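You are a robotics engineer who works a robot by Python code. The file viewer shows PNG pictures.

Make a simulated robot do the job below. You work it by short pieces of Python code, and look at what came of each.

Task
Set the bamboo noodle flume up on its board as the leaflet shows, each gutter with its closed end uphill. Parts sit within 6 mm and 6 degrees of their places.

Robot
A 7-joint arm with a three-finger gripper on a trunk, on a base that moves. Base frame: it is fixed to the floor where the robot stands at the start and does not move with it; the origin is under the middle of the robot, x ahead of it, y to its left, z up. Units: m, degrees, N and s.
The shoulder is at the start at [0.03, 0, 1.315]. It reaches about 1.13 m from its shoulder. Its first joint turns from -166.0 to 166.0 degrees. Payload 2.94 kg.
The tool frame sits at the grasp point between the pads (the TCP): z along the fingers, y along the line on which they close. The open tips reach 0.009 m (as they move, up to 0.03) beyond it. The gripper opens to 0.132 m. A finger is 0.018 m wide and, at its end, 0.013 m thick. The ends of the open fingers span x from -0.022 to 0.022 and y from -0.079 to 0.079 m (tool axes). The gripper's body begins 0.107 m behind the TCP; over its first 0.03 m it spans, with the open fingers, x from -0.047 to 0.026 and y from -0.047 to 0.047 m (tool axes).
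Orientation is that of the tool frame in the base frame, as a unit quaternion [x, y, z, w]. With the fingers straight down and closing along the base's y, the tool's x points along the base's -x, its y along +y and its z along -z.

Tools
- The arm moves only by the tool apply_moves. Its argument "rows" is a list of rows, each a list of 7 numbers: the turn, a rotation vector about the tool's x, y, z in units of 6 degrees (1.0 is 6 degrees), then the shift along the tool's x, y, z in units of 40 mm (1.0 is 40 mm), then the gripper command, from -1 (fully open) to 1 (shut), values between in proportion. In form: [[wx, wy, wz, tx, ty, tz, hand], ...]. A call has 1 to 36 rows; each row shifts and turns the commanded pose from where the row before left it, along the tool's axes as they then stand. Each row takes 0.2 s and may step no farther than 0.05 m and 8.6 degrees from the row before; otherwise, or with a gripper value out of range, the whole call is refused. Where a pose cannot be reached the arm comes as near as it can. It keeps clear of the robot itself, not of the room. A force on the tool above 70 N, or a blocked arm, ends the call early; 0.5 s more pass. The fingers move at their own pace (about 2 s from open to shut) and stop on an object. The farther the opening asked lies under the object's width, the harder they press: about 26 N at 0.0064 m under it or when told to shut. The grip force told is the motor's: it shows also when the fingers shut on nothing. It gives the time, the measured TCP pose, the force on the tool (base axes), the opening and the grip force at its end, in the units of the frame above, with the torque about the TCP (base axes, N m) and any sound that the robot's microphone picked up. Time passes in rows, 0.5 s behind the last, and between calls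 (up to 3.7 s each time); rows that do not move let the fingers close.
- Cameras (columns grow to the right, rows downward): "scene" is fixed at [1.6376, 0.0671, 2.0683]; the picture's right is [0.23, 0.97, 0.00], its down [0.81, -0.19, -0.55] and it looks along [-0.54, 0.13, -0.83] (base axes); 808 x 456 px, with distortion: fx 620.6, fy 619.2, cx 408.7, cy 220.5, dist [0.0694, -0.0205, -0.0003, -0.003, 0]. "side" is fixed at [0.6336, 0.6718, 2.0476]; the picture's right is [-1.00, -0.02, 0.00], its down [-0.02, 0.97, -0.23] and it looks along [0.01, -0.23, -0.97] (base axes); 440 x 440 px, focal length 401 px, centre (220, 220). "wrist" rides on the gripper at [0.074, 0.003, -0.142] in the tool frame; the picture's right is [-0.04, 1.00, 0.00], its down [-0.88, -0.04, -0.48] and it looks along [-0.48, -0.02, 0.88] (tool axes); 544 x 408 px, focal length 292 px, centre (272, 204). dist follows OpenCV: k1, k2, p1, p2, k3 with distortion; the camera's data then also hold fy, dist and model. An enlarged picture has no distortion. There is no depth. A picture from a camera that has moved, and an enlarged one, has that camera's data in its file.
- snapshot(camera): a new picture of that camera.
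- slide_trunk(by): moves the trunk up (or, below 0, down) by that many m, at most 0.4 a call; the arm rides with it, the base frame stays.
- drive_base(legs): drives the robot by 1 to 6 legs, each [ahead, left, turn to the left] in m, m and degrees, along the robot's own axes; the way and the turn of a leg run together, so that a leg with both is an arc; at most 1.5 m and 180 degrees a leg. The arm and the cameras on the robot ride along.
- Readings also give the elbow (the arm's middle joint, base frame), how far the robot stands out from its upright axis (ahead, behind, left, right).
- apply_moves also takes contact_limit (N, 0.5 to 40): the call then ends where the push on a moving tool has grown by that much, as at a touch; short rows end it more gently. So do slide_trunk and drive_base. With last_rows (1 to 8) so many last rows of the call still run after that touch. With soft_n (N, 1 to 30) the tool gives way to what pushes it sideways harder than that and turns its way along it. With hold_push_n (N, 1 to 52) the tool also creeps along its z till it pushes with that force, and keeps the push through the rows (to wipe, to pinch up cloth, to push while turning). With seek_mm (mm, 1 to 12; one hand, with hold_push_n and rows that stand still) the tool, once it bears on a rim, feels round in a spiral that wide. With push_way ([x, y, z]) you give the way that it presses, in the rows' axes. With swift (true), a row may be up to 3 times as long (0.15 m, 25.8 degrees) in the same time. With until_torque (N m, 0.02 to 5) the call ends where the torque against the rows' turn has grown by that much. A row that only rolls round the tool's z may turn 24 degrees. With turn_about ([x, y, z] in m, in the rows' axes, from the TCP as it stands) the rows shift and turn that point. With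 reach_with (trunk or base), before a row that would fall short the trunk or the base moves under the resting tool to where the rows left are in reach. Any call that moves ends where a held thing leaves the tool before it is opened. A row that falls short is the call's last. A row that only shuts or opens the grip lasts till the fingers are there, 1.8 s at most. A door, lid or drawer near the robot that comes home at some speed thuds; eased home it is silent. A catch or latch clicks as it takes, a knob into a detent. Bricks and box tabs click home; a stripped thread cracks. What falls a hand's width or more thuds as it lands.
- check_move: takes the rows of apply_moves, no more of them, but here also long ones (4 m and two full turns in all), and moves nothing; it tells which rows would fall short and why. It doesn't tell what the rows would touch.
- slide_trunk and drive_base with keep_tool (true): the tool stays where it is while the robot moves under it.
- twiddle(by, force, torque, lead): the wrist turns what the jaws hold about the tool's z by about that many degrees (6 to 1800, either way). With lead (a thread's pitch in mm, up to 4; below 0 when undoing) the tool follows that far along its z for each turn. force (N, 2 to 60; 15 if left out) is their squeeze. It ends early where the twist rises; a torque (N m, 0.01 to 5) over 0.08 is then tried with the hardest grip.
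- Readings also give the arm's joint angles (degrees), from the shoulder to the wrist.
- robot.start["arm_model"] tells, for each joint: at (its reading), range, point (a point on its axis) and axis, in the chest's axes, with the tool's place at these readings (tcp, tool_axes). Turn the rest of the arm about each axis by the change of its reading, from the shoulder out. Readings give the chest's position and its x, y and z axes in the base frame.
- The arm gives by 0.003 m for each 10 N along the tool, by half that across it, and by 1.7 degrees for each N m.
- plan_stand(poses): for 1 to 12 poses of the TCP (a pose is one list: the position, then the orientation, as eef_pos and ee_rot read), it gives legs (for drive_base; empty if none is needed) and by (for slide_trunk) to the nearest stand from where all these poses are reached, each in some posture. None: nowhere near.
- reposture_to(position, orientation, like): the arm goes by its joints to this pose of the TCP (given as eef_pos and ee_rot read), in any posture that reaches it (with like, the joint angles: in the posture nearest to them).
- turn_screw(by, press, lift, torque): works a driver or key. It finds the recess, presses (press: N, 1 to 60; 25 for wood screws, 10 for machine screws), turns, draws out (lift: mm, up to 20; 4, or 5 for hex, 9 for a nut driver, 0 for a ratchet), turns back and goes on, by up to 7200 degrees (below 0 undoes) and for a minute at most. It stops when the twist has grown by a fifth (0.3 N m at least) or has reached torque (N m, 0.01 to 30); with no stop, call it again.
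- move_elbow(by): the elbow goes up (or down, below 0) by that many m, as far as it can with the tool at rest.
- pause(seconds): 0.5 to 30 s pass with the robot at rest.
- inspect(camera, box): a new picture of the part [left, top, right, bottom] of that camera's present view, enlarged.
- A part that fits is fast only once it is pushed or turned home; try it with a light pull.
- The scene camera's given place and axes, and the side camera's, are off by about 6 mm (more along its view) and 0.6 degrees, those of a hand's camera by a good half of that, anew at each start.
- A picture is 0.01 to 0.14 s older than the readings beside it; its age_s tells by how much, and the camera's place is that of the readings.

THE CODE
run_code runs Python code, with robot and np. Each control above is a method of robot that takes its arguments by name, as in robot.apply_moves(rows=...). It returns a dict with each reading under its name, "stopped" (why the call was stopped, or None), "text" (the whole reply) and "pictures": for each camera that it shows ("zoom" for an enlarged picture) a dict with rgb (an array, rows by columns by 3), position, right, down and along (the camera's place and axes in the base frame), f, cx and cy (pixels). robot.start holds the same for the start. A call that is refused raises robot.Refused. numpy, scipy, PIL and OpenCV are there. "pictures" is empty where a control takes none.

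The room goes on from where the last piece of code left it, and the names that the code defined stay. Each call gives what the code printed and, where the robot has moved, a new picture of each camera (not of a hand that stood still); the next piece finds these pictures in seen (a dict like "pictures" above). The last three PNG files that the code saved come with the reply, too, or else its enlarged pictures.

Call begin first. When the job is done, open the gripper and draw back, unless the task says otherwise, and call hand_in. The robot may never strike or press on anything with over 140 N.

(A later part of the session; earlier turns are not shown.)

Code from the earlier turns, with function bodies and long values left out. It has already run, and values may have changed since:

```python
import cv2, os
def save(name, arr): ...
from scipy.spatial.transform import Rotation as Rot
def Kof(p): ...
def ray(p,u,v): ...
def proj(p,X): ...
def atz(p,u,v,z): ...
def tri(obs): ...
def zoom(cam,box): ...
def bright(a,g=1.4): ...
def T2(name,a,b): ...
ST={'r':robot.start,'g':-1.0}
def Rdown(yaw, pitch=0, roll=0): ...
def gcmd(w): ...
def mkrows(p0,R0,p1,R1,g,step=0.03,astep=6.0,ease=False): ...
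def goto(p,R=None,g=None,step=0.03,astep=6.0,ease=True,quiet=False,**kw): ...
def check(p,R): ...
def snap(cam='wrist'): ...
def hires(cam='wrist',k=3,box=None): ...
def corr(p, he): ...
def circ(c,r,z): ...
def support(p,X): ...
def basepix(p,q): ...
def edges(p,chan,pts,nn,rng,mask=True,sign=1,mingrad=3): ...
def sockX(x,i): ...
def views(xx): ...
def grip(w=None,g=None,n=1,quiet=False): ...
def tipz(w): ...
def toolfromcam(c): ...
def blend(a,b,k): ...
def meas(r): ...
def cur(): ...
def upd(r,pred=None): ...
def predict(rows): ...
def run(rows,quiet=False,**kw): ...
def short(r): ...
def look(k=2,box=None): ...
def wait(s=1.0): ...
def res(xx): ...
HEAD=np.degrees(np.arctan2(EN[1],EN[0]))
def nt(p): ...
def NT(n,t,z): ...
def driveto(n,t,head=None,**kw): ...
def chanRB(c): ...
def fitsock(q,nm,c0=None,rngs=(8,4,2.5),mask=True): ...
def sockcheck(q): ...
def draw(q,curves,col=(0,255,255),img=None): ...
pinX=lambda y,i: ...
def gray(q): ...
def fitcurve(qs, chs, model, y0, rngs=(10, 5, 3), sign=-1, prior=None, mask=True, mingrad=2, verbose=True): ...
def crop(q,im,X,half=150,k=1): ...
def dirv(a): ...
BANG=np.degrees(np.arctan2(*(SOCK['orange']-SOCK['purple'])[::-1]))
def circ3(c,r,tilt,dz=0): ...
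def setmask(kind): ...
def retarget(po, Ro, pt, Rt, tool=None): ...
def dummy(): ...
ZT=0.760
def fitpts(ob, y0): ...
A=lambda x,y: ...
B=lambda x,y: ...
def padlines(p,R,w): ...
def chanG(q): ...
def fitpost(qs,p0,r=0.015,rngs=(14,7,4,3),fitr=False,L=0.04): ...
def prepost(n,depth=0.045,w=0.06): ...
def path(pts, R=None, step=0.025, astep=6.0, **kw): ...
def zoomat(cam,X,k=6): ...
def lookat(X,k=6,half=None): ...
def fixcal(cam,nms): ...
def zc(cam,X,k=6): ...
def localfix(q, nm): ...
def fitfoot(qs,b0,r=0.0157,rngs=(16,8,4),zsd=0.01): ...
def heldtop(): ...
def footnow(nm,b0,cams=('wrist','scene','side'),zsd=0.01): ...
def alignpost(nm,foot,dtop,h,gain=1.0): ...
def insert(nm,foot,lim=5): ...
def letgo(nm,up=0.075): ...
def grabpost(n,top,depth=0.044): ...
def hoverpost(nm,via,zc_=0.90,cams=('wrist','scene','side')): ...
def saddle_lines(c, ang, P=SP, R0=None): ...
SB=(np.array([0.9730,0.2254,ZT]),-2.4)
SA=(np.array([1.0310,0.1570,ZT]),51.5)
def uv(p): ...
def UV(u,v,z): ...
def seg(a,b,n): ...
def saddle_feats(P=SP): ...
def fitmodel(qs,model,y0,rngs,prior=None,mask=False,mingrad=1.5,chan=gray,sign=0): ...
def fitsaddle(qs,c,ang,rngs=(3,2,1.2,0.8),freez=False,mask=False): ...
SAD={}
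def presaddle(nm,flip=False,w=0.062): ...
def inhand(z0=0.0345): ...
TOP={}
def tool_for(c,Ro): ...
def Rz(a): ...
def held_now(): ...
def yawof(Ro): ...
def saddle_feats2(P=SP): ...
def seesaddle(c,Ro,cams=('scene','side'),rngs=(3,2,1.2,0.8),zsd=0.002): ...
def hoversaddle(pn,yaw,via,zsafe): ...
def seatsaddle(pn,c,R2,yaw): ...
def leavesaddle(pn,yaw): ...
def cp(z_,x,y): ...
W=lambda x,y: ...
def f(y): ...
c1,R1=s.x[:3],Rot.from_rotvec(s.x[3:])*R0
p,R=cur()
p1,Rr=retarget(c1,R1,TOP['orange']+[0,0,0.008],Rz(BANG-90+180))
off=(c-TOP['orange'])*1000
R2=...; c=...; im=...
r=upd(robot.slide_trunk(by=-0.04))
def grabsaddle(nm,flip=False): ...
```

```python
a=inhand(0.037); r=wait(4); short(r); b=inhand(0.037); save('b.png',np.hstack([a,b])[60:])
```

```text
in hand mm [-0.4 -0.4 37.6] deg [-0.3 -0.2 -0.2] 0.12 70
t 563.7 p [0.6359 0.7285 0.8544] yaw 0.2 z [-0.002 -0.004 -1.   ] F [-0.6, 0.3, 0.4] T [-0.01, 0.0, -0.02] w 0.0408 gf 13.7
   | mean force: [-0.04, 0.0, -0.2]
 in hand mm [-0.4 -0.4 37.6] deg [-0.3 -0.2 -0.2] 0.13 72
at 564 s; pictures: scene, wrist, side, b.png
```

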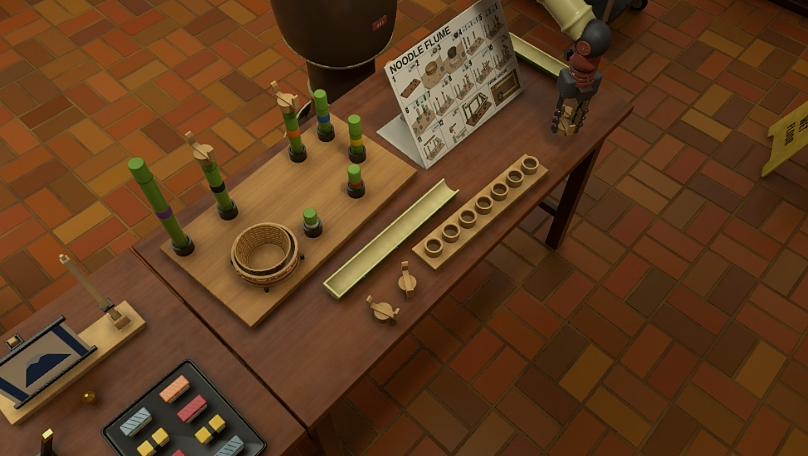

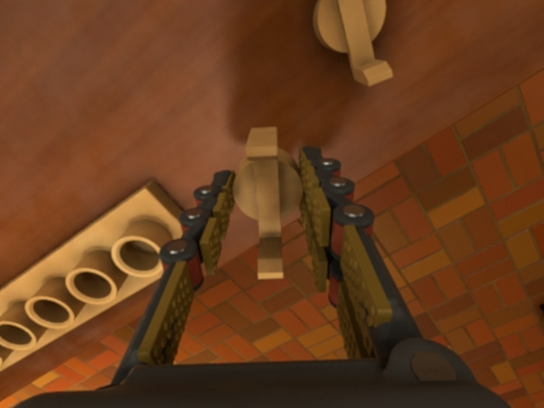

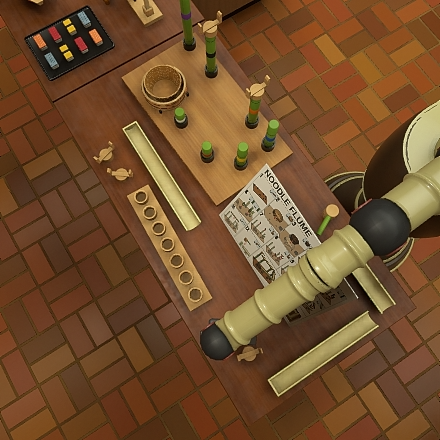

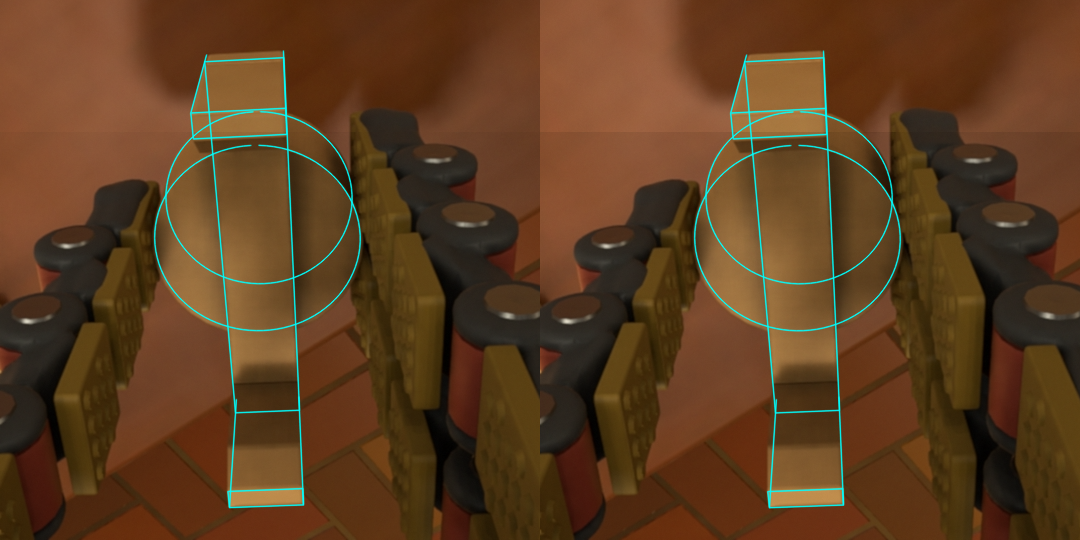

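```python
c,R2=hoversaddle('blue',BANG-180,[(0.85,0.20,0.96,0),(0.82,-0.19,1.09),(0.62,-0.19,1.09)],1.08)
print(ST['r']['joint angles'],ST['r']['elbow'])
```

```text
t 580.3 p [0.4878 0.1112 0.9893] yaw -53.2 z [-0.004 -0.004 -1.   ] F [-0.8, -0.5, -0.3] T [0.0, 0.01, 0.01] w 0.0408 gf 14.0
  seen-expected mm [0.9 0.1 1.8] yaw 127.6 0.21 106
  cap-post mm [ 1.4 -0.2 14. ]
[47.9, 10.2, 35.1, 96.0, -0.4, 38.6, 39.7] [0.1994, 0.1801, 1.5592]
at 580 s; pictures: scene, wrist, side, a.png
```

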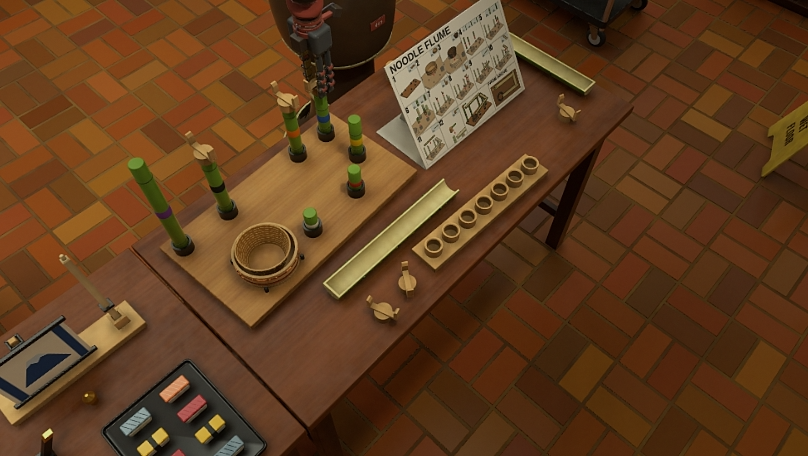

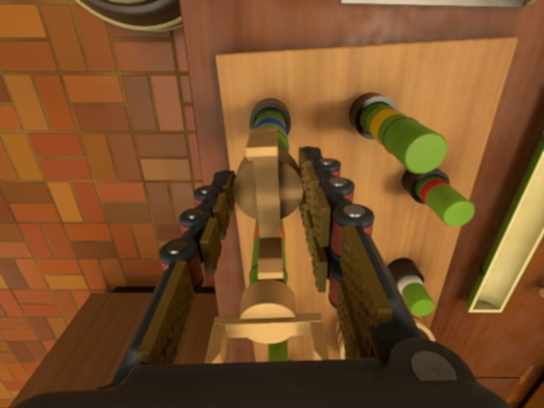

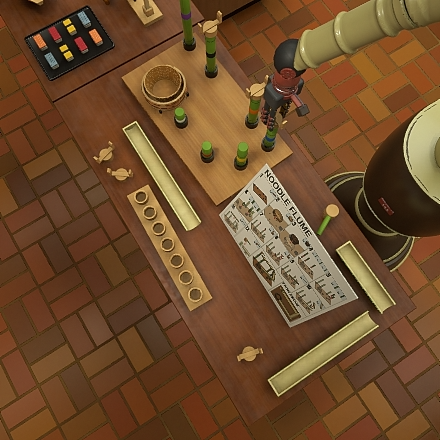

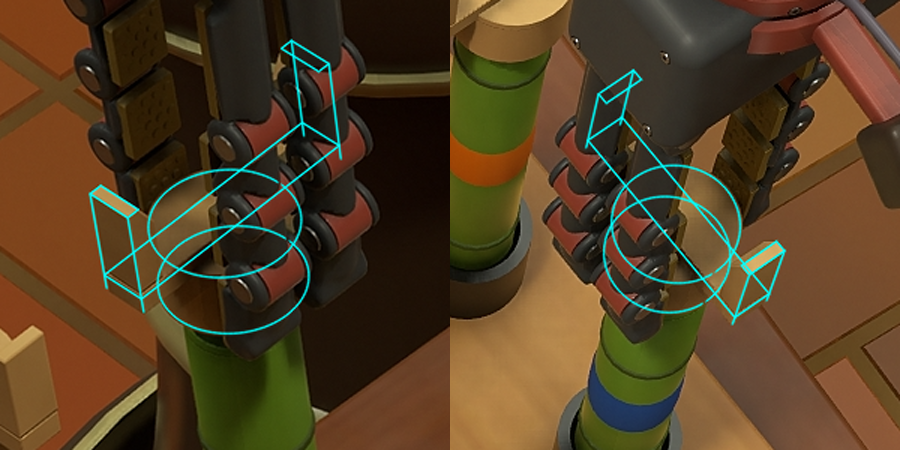

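```python
d=seatsaddle('blue',c,R2,BANG-180)
if 0.0155<d<0.0205:
    leavesaddle('blue',BANG-180)
    p=cur()[0]
    path([np.r_[p[:2],1.09],NT(0.62,-0.19,1.09),(NT(0.82,-0.15,1.08),Rdown(0)),(NT(0.87,0.30,0.97),Rdown(19))],quiet=True)
    presaddle('S4')
```

```text
t 584.8 p [0.4853 0.1115 0.9565] yaw -53.7 z [-0.007  0.004 -1.   ] F [0.0, 0.8, -0.1] T [-0.05, -0.01, 0.02] w 0.0408 gf 13.9
   | stopped in row 13: the force on the tool changed by as much as was asked; the commanded pose now lies on the row's line, as far along as the tool got
  cap over the post by mm 18.9
  blue saddle off mm [ 1.1  0.1 -4. ] yaw err -0.5 (0.16, 70)
S4 (array([0.5457, 0.7848, 0.76  ]), np.float64(19.05063595359783), 0.17, 66) diff [2.1 3.5 0. ] -0.0
[-9.8, 57.0, 19.5, 49.0, -0.4, 54.2, 25.1]
at 603 s; pictures: scene, wrist, side, a.png
```

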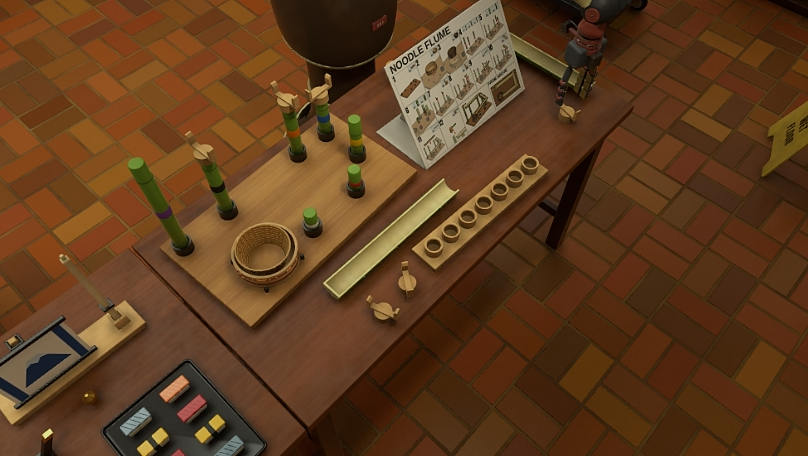

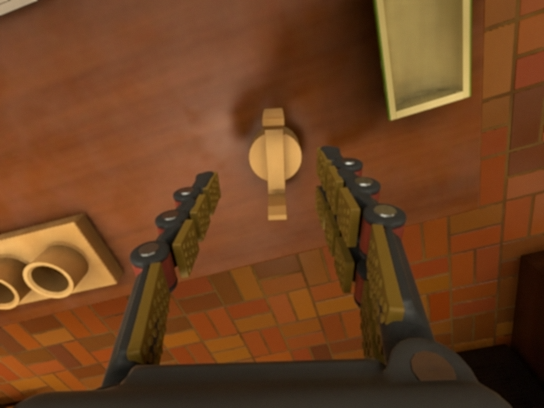

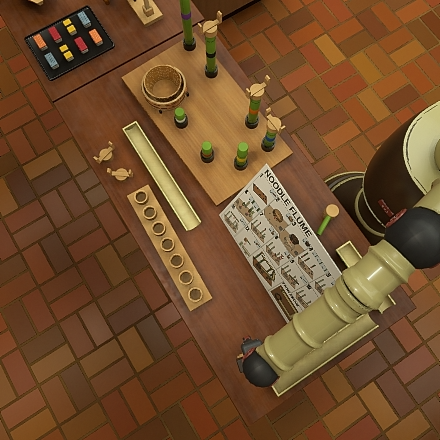

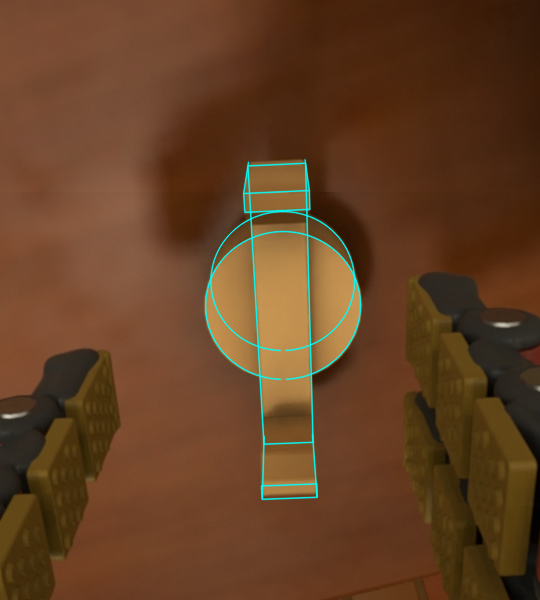

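```python
if grabsaddle('S4'):
    os.remove('b.png')
    c,R2=hoversaddle('yellow',BANG,[(0.86,0.30,0.96,19),(0.82,-0.19,1.08)],1.06)
    print(ST['r']['joint angles'],ST['r']['elbow'])
```

```text
low [-2.4 -1.2  0.1] -0.0 (0.08, 66)
t 609.8 p [0.5433 0.7832 0.7941] yaw 19.2 z [ 0.005  0.005 -1.   ] F [0.0, 0.2, 0.0] T [0.01, 0.02, 0.01] w 0.0412 gf 15.3
   | mean force: [0.22, 0.04, -0.17]
 in hand mm [-0.9 -0.4 33.7] deg [0.3 0.2 0.2] 0.09 68
t 613.5 p [0.5444 0.7845 0.8526] yaw 19.2 z [ 0.005  0.005 -1.   ] F [0.8, 0.0, -1.3] T [-0.03, -0.03, -0.04] w 0.0412 gf 15.4
 in hand mm [-1.  -0.3 33.8] deg [0.1 0.2 0.1] 0.09 65
t 628.7 p [0.5766 0.1801 0.973 ] yaw 127.5 z [-0.002  0.001 -1.   ] F [0.5, 0.3, -0.1] T [0.0, -0.01, 0.01] w 0.0412 gf 14.9
  seen-expected mm [ 0.1 -0.3  0.5] yaw -52.6 0.25 121
  cap-post mm [-0.2 -0.9 12.5]
[39.5, 21.0, 31.9, 84.3, 0.1, 42.7, -132.8] [0.2599, 0.2119, 1.5212]
at 629 s; pictures: scene, wrist, side, a.png
```

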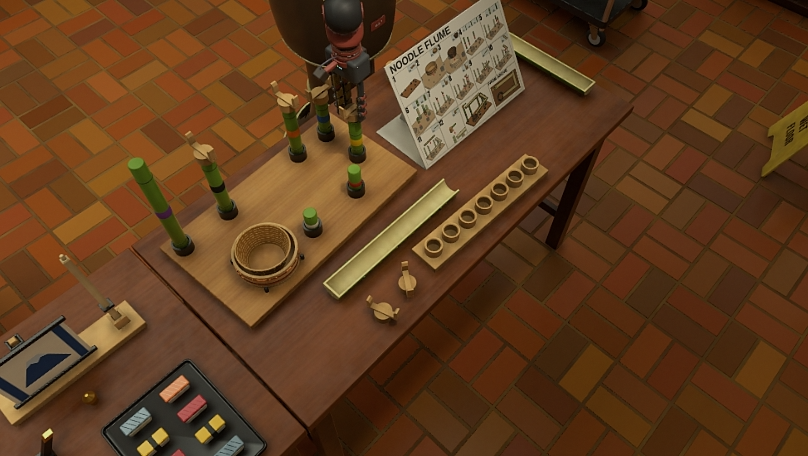

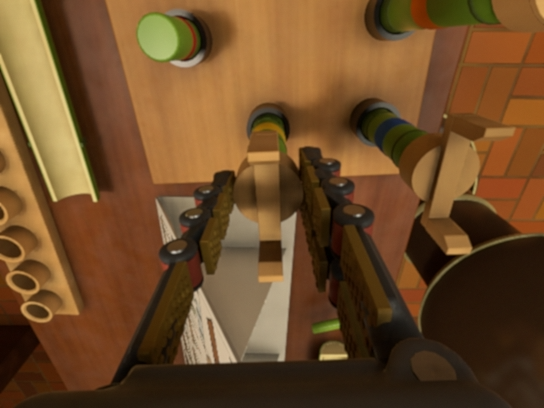

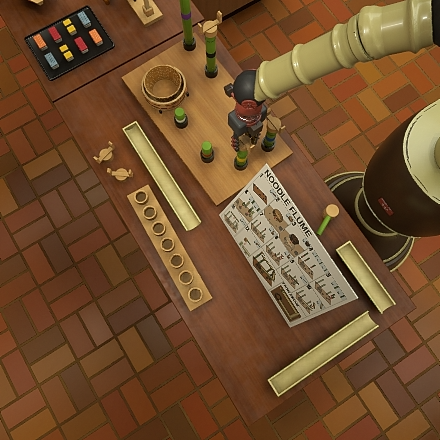

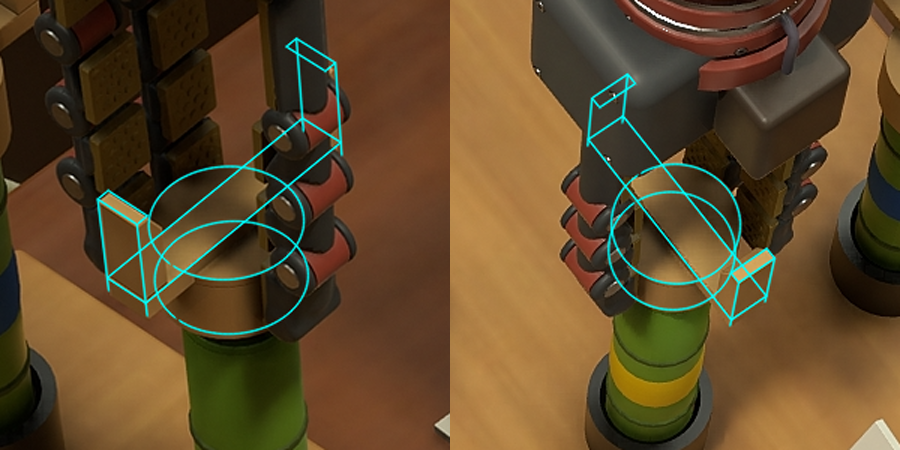

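```python
d=seatsaddle('yellow',c,R2,BANG)
if 0.0155<d<0.0205:
    leavesaddle('yellow',BANG)
    p=cur()[0]
    path([np.r_[p[:2],1.12],(NT(0.74,-0.15,1.14),Rdown(HEAD+30)),(NT(0.78,0.15,1.15),Rdown(HEAD))],quiet=True)
    r=driveto(0.082,-0.32); look(1)
    SAD['A']=SA; SAD['B']=SB
    print(check(np.r_[SA[0][:2],0.7945],Rdown(51)))
    path([(NT(0.88,-0.36,0.97),Rdown(0))],quiet=True)
    presaddle('B')
```

```text
t 632.8 p [0.5788 0.1822 0.9432] yaw 127.2 z [-0.004  0.004 -1.   ] F [0.2, 0.3, -0.4] T [-0.02, 0.0, 0.01] w 0.041 gf 14.6
   | stopped in row 12: the force on the tool changed by as much as was asked; the commanded pose now lies on the row's line, as far along as the tool got
  cap over the post by mm 17.9
  yellow saddle off mm [ 1.1 -0.   1.9] yaw err -0.2 (0.1, 67)
t 649.7 p [0.8558 0.1204 1.1481] yaw 33.6 z [-0.001 -0.002 -1.   ] F [0.1, 0.5, -0.6] T [-0.01, -0.02, 0.01] w 0.058 gf 0.1
base n,t [ 0.0788 -0.3198] head 34.0 out [0.748, 0.276, 0.277, 0.27]
every row is in reach
B (array([0.9743, 0.2259, 0.76  ]), np.float64(-2.420923122565195), 0.12, 67) diff [1.3 0.5 0. ] -0.0
[2.8, 66.6, 13.1, 38.4, 0.2, 61.8, 33.5]
at 656 s; pictures: scene, wrist, side, a.png
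```

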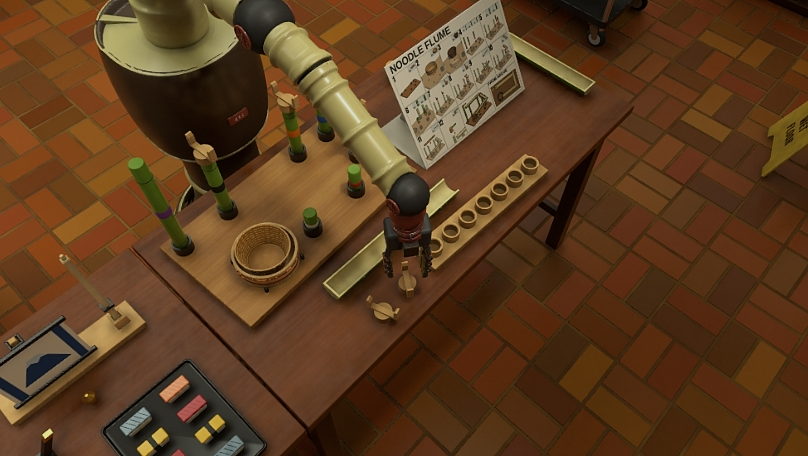

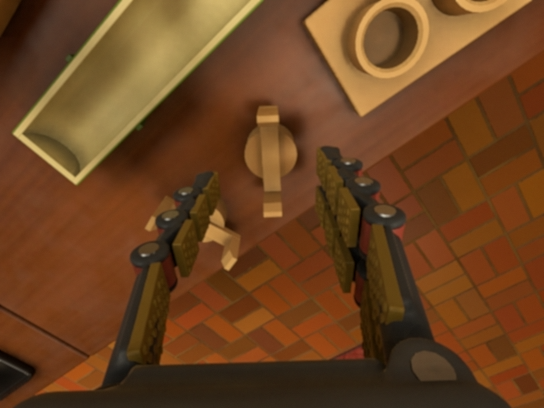

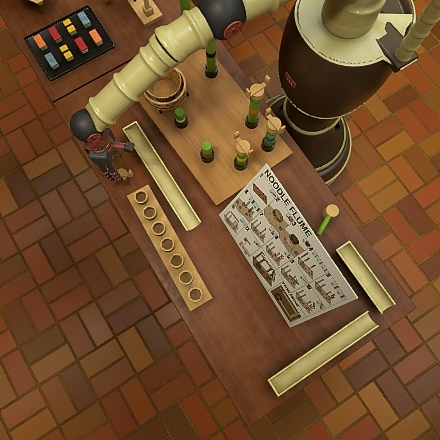

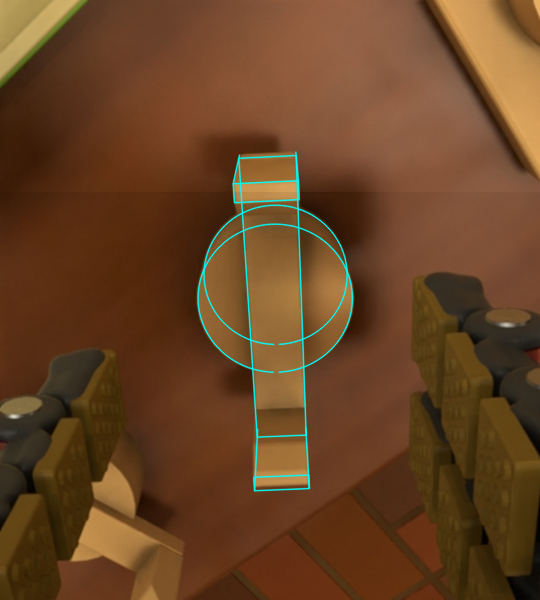

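```python
if grabsaddle('B'):
    os.remove('b.png')
    c,R2=hoversaddle('red',BANG-90,[(0.88,-0.33,0.95,0)],0.97)
```

```text
low [-0.7  0.1  0. ] -0.1 (0.1, 67)
t 662.1 p [0.9721 0.2273 0.7945] yaw -2.3 z [ 0.002 -0.002 -1.   ] F [-0.6, 0.2, 0.7] T [-0.05, -0.01, -0.02] w 0.0409 gf 15.1
   | mean force: [0.04, -0.18, 0.05]
 in hand mm [-0.3 -0.4 35.8] deg [-0.1  0.7  0.2] 0.07 65
t 665.6 p [0.9723 0.2249 0.8563] yaw -2.3 z [ 0.002 -0.    -1.   ] F [-1.0, -0.1, -0.1] T [0.0, 0.0, 0.02] w 0.0409 gf 14.4
 in hand mm [-0.5 -0.2 33.8] deg [-0.3 -0.1  0.2] 0.1 66
t 675.6 p [0.6889 0.1554 0.9209] yaw 37.0 z [ 0.006 -0.006 -1.   ] F [-0.2, -0.1, 0.0] T [-0.04, -0.02, 0.01] w 0.0409 gf 14.7
  seen-expected mm [-0.4 -1.9 -0.4] yaw -143.6 0.19 118
  cap-post mm [-1.  -2.1 12.1]
at 676 s; pictures: scene, wrist, side, a.png
```

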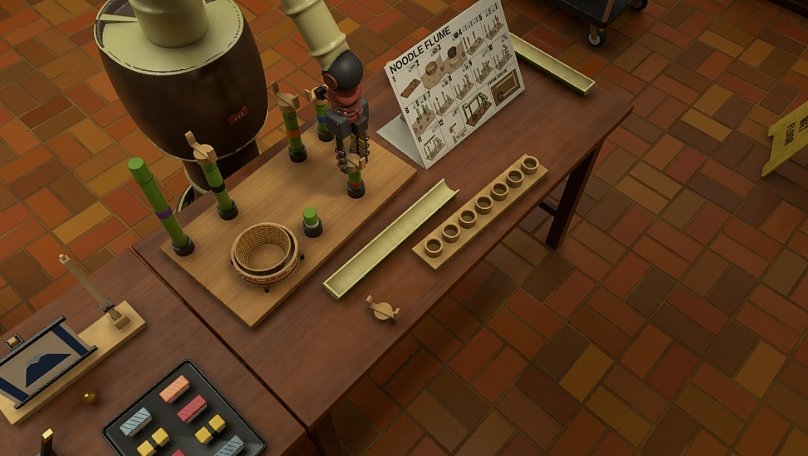

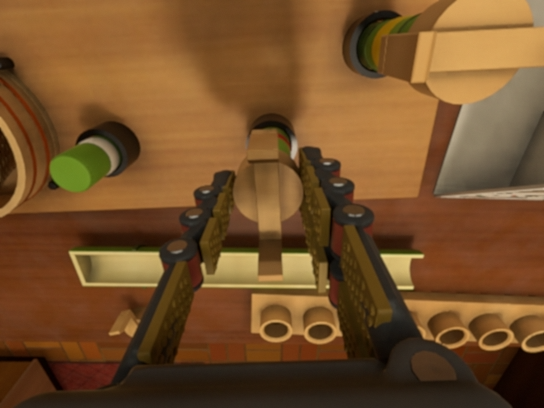

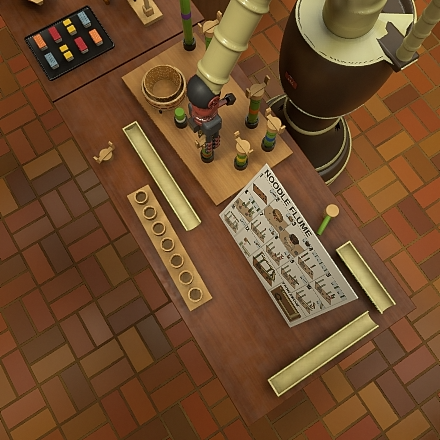

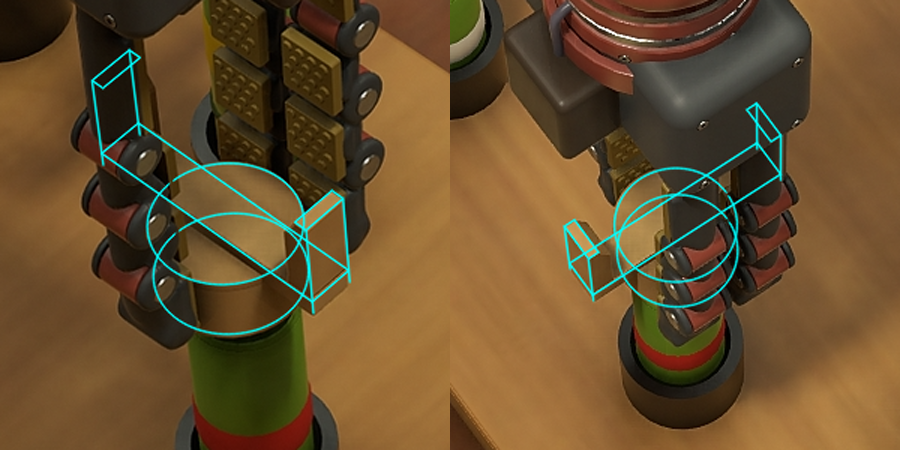

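```python
d=seatsaddle('red',c,R2,BANG-90)
if 0.0155<d<0.0205:
    leavesaddle('red',BANG-90)
    path([(NT(0.80,-0.33,0.98),Rdown(40)),(NT(0.90,-0.43,0.93),Rdown(51))],quiet=True)
    presaddle('A'); print(ST['r']['elbow'])
```

```text
t 679.8 p [0.6896 0.1567 0.8901] yaw 38.2 z [ 0.008  0.001 -1.   ] F [0.8, -0.6, 0.0] T [-0.04, 0.01, 0.0] w 0.0409 gf 15.0
   | stopped in row 12: the force on the tool changed by as much as was asked; the commanded pose now lies on the row's line, as far along as the tool got
  cap over the post by mm 17.7
  red saddle off mm [1.3 1.9 1.8] yaw err 0.9 (0.09, 68)
A (array([1.0318, 0.1576, 0.76  ]), np.float64(51.042403170525795), 0.16, 66) diff [0.8 0.6 0. ] -0.5
[8.8, 72.1, 9.2, 32.8, 0.2, 65.6, -26.1]
[0.6682, -0.0156, 1.2695]
at 691 s; pictures: scene, wrist, side, a.png
```

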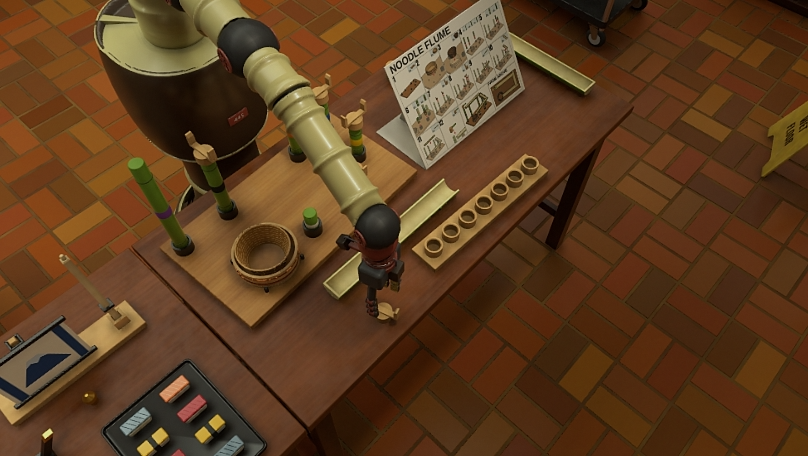

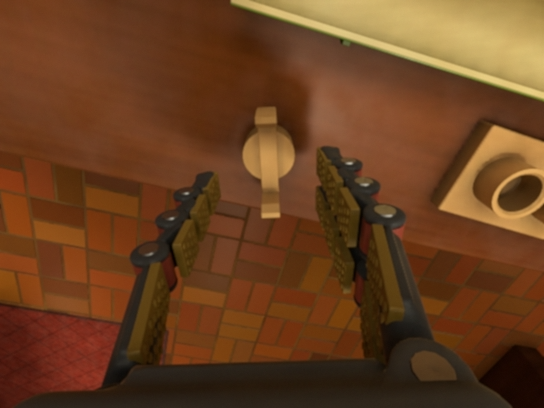

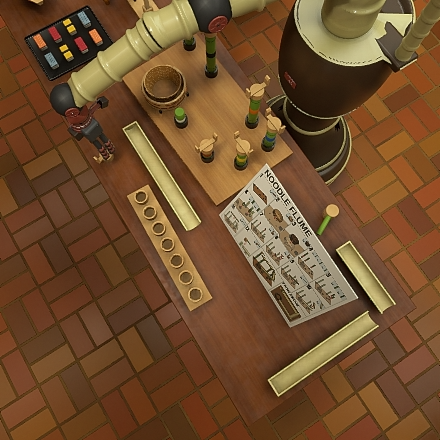

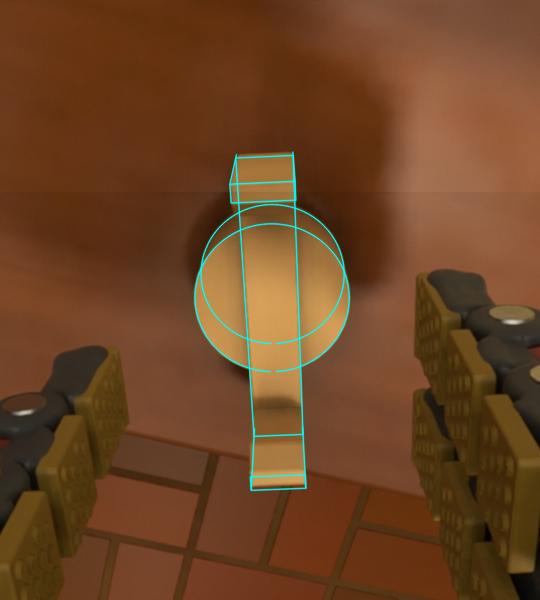

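```python
if grabsaddle('A'):
    os.remove('b.png')
    c,R2=hoversaddle('white',BANG-90,[(0.88,-0.42,0.93,45)],0.95)
```

```text
low [-0.3 -1.4  1.1] -0.1 (0.07, 67)
t 697.7 p [1.0322 0.1569 0.7945] yaw 50.8 z [-0.    -0.004 -1.   ] F [-0.6, 0.4, 2.2] T [0.01, -0.03, 0.0] w 0.0408 gf 15.0
   | mean force: [0.04, -0.17, 0.33]
 in hand mm [-1.2 -0.2 34.6] deg [-0.3  0.1 -0.1] 0.1 70
t 701.3 p [1.0319 0.1571 0.8559] yaw 50.8 z [-0.    -0.004 -1.   ] F [-0.1, 0.6, -0.2] T [0.01, 0.0, 0.01] w 0.0408 gf 14.4
 in hand mm [-1.8 -0.4 37.1] deg [-0.1  0.1 -0.1] 0.13 68
t 710.1 p [0.7813 0.0324 0.9059] yaw 36.7 z [ 0.004 -0.001 -1.   ] F [0.1, 0.3, -0.3] T [-0.01, 0.01, -0.03] w 0.0408 gf 14.6
  seen-expected mm [-2.2 -0.2  1. ] yaw -143.4 0.19 133
  cap-post mm [-1.8 -0.8 12.2]
at 710 s; pictures: scene, wrist, side, a.png
```

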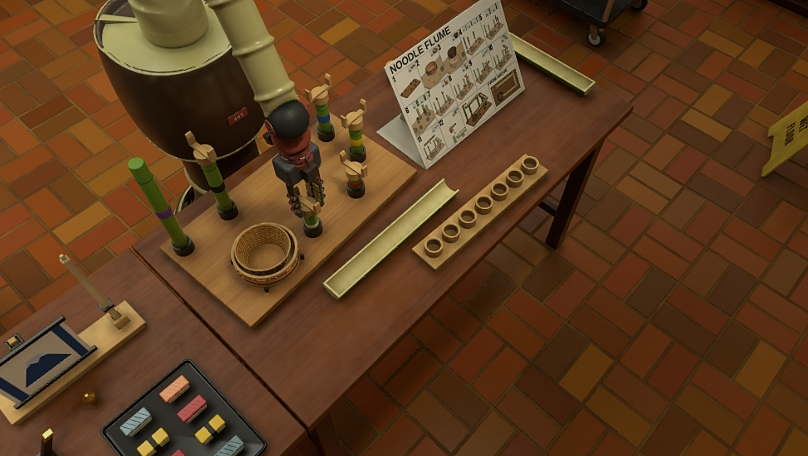

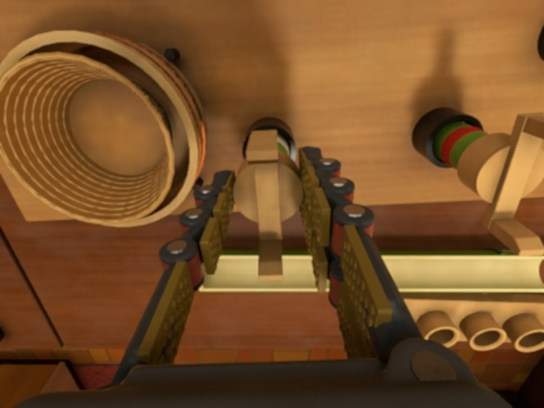

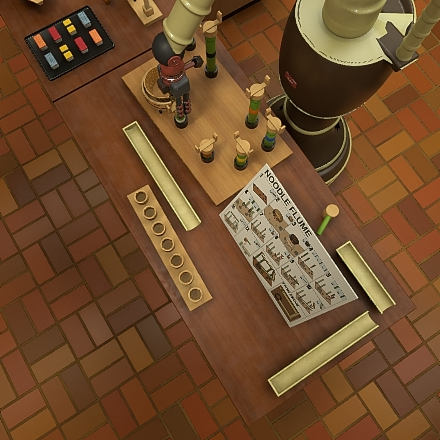

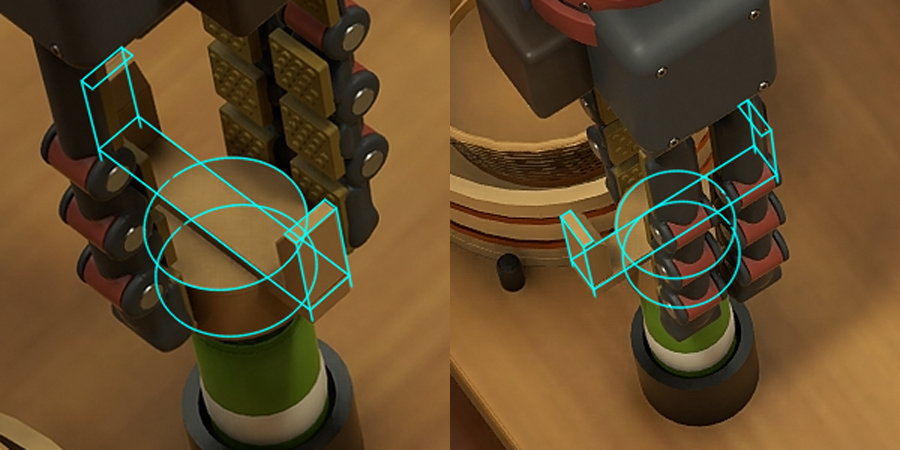

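```python
d=seatsaddle('white',c,R2,BANG-90)
if 0.0155<d<0.0205:
    leavesaddle('white',BANG-90)
    path([(NT(0.76,-0.38,1.02),Rdown(HEAD))],quiet=True)
    goto(NT(0.80,-0.27,1.0),Rdown(HEAD),g=-1,quiet=True)
    setmask('open'); g1=look(2,[0,40,544,244])
    s_a=zc('side',NT(0.65,0.50,0.79),3); s_b=zc('side',NT(0.43,0.34,0.79),4.5)
    save('a.png',g1['rgb']); save('b.png',cv2.resize(np.hstack([s_a['rgb'],s_b['rgb']]),None,fx=1.5,fy=1.5,interpolation=cv2.INTER_CUBIC))
```

```text
t 714.7 p [0.7819 0.0328 0.8751] yaw 37.2 z [-0.003  0.001 -1.   ] F [0.8, 0.0, -0.7] T [0.0, -0.04, 0.01] w 0.0408 gf 14.8
   | stopped in row 13: the force on the tool changed by as much as was asked; the commanded pose now lies on the row's line, as far along as the tool got
  cap over the post by mm 18.2
  white saddle off mm [ 1.  -0.6  0.9] yaw err 0.2 (0.1, 69)
at 723 s; pictures: scene, wrist, side, a.png, b.png
```

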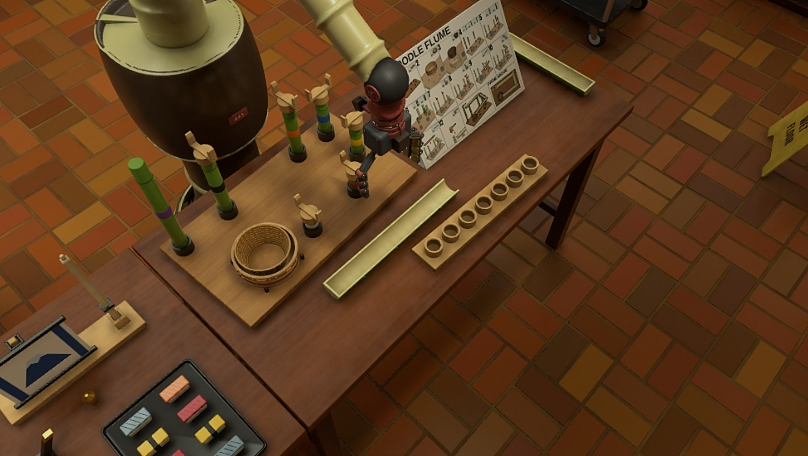

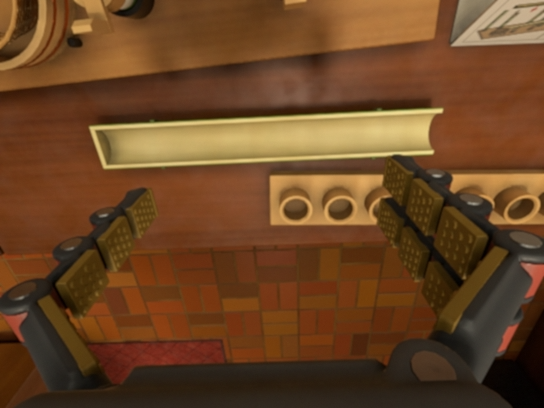

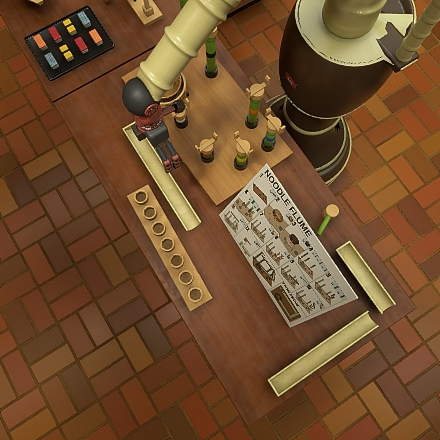

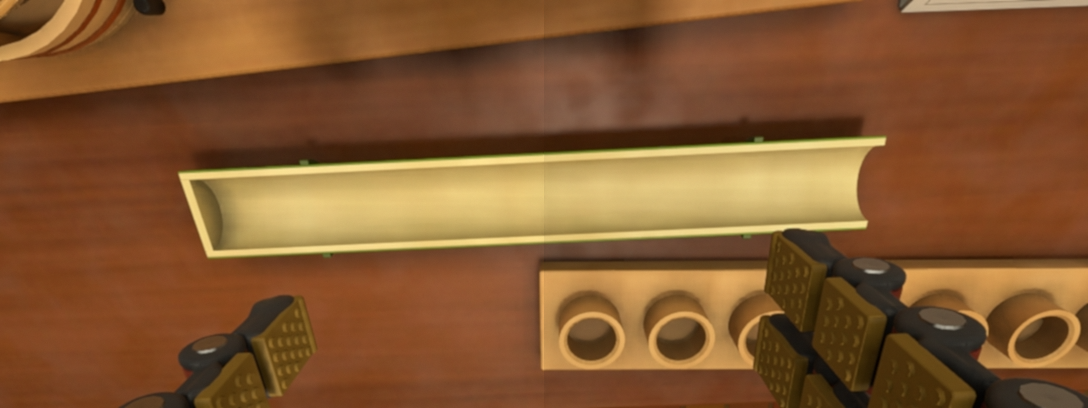

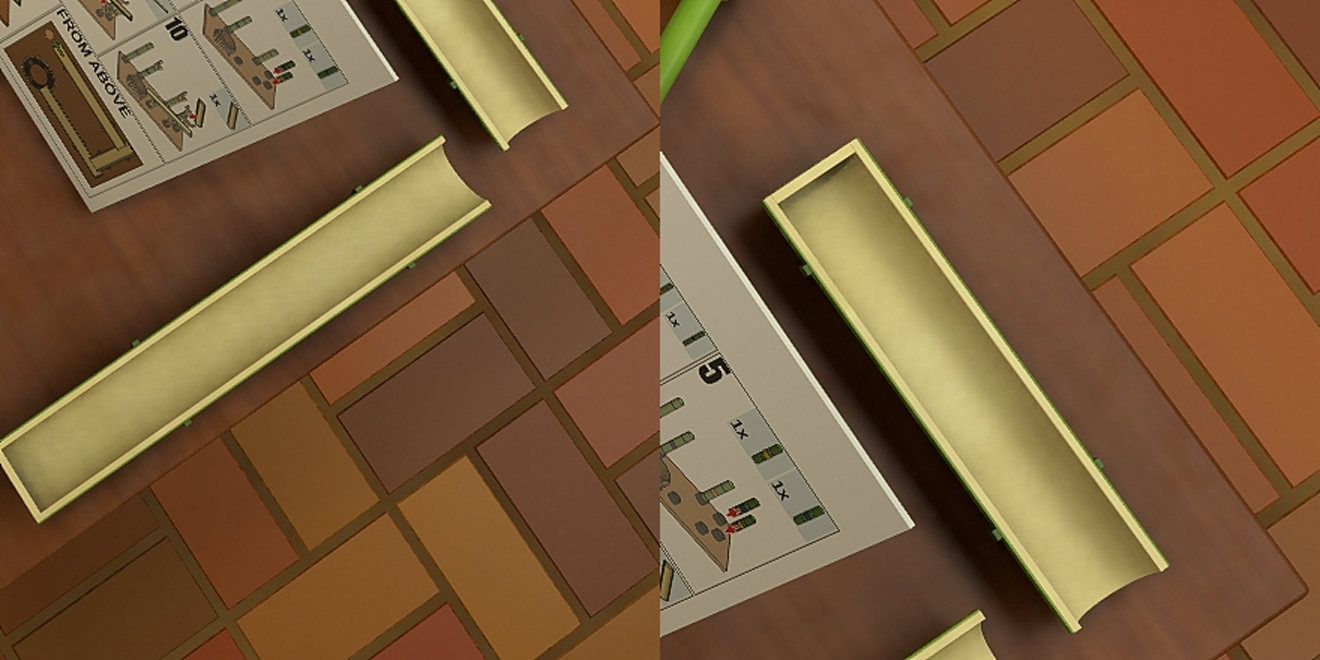

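```python
zA=zc('scene',np.r_[0.97,0.10,0.78]); 
zC=zc('scene',np.r_[0.78,0.38,0.78])
save('a.png',np.hstack([zA['rgb'],zC['rgb']]))
for zr in (0.787,):
    G=[atz(g1,*p,zr) for p in [(179,173),(208,257),(885,138),(867,228),(305,162),(327,255),(759,139),(747,236)]]
    print('front',[nt(g).round(4) for g in G]); print(np.linalg.norm(G[0]-G[2]),np.linalg.norm(G[0]-G[1]),np.linalg.norm(G[4]-G[0]),np.linalg.norm(G[6]-G[4]))
    G=[atz(s_a,x/1.5,y/1.5,zr) for x,y in [(-8,449),(38,522),(443,136),(490,205),(135,343),(187,423),(358,189),(411,266)]]
    print('right',[nt(g).round(4) for g in G]); print(np.linalg.norm(G[1]-G[3]),np.linalg.norm(G[2]-G[3]),np.linalg.norm(G[5]-G[1]),np.linalg.norm(G[6]-G[4])); GR=G
    G=[atz(s_b,x/1.5-440,y/1.5,zr) for x,y in [(764,202),(857,138),(1075,632),(1167,566),(806,270),(909,202),(997,535),(1099,463)]]
    print('short',[nt(g).round(4) for g in G]); print(np.linalg.norm(G[1]-G[3]),np.linalg.norm(G[2]-G[3]),np.linalg.norm(G[5]-G[1]),np.linalg.norm(G[6]-G[4])); GS=G
```

```text
front [array([ 0.7988, -0.49  ]), array([ 0.8531, -0.4898]), array([ 0.797 , -0.0696]), array([ 0.8519, -0.0682]), array([ 0.7957, -0.4121]), array([ 0.8551, -0.4121]), array([ 0.7943, -0.1428]), array([ 0.8539, -0.1427])]
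0.4203996388292895 0.05430215840271194 0.07799088418714292 0.26922828581543484
right [array([0.8801, 0.439 ]), array([0.8796, 0.4918]), array([0.5101, 0.4368]), array([0.5108, 0.4899]), array([0.7635, 0.4348]), array([0.7632, 0.4939]), array([0.5798, 0.4341]), array([0.5795, 0.4931])]
0.36879865823425206 0.053132016655444154 0.11645103943785003 0.1836982138567291
short [array([0.4831, 0.2329]), array([0.428 , 0.2316]), array([0.4799, 0.4667]), array([0.4266, 0.4658]), array([0.4854, 0.2692]), array([0.4256, 0.2691]), array([0.4836, 0.4135]), array([0.4244, 0.4126])]
0.23424923446268137 0.05328102689193014 0.037611958529434095 0.1443395266188657
at 723 s; pictures: a.png
```

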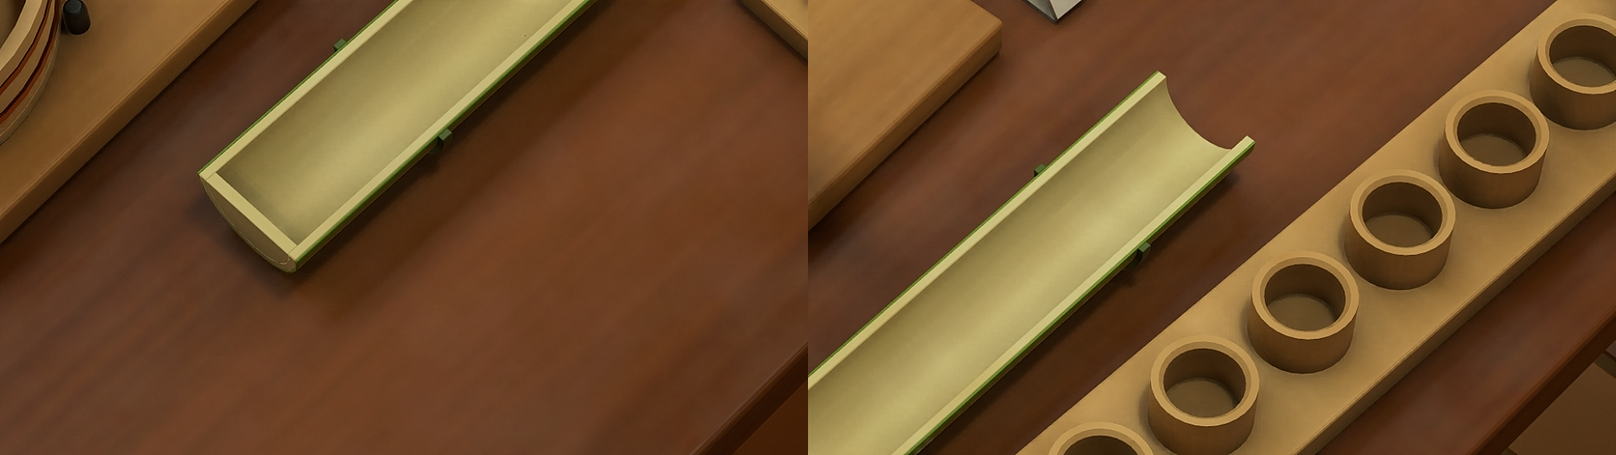

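```python
GL={'top':0.4205,'bottom':0.369,'short':0.234}; GR_=0.027
def gutter_feats(L,ends_only=False):
    F=[]
    for s in(1,-1):
        F.append(seg([0.004,s*0.0265,0],[0.03,s*0.0265,0],5)); F.append(seg([L-0.04,s*0.0265,0],[L-0.003,s*0.0265,0],6))
        if not ends_only: F.append(seg([0.05,s*0.0265,0],[L-0.05,s*0.0265,0],14))
        F.append(seg([L,s*0.0232,0],[L,s*0.0258,0],4))
    F.append(seg([0,-0.022,0],[0,0.022,0],9))
    return F
def gutter_lines(o,R,L):
    r=GR_; th=np.linspace(np.pi,2*np.pi,19)
    Ls=[np.array([[L,-r,0],[0,-r,0],[0,r,0],[L,r,0]]),np.array([[L,-r,0],[L,-0.0225,0],[0.005,-0.0225,0],[0.005,0.0225,0],[L,0.0225,0],[L,r,0]])]
    for x in(0,L): Ls.append(np.c_[np.full(19,x),r*np.cos(th),r*np.sin(th)])
    return [np.array(o)+R.apply(l) for l in Ls]
def fitgutter(qs,o,R,L,rngs=(4,2.5,1.5,1),sd=(0.01,0.01,0.003,0.02,0.01,0.05),ends_only=False,mask=True):
    F=gutter_feats(L,ends_only); mid=np.array([L/2,0,0]); m0=o+R.apply(mid)
    pose=lambda y:(lambda R2:(m0+R.apply(y[:3])-R2.apply(mid),R2))(R*Rot.from_rotvec(y[3:]))
    def model(y): a,b=pose(y); return [a+b.apply(f) for f in F]
    y,m,n=fitmodel(qs,model,np.zeros(6),rngs,prior=lambda y:y/np.array(sd)*0.3,mask=mask,mingrad=3)
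    print('  gutter fit: shift mm',(y[:3]*1000).round(1),'turn deg',np.degrees(y[3:]).round(2),m,n)
    return pose(y)
def gpose(c0,c1):
    d=c1-c0; return np.array(c0),Rz(np.degrees(np.arctan2(d[1],d[0])))
GP={'bottom':gpose((GR[0]+GR[1])/2,(GR[2]+GR[3])/2),'short':gpose((GS[0]+GS[1])/2,(GS[2]+GS[3])/2),'top':gpose(NT(0.826,-0.49,0.787),NT(0.8245,-0.069,0.787))}
o,R=GP['bottom']; L=GL['bottom']; mid=o+R.apply([L/2-0.003,0,0]); print(nt(mid),yawof(R))
goto(NT(0.74,-0.30,1.17),Rdown(HEAD),quiet=True)
r=upd(robot.slide_trunk(by=0.05))
r=driveto(0.075,0.10); look(1)
path([NT(0.72,0.47,1.2),NT(0.70,0.47,1.02)],Rdown(HEAD+0),quiet=True)
q1=look(2); 
o,R=fitgutter([q1],o,R,L,rngs=(6,3,1.5,1),sd=(0.01,0.01,0.0003,0.005,0.001,0.05)); GP['bottom']=(o,R)
save('a.png',draw(q1,gutter_lines(o,R,L))[:,300:800])
print(ST['r']['joint angles'],ST['r']['elbow'])
```

```text
[0.6983 0.4644] -146.00920778058594
t 730.2 p [0.5451 0.5072 1.2204] yaw 33.7 z [ 0.003  0.003 -1.   ] F [0.1, -0.2, 0.1] T [0.0, -0.01, 0.02] w 0.1321 gf 0.1
base n,t [0.0807 0.0992] head 34.0 out [0.705, 0.275, 0.277, 0.271]
  gutter fit: shift mm [ 4.5 -1.4 14.7] turn deg [ 0.01 -0.    0.05] 0.02 49
[-31.7, 34.3, 25.2, 69.0, 0.1, 50.9, 31.8] [0.1733, 0.45, 1.5183]
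at 736 s; pictures: scene, wrist, side, a.png
```

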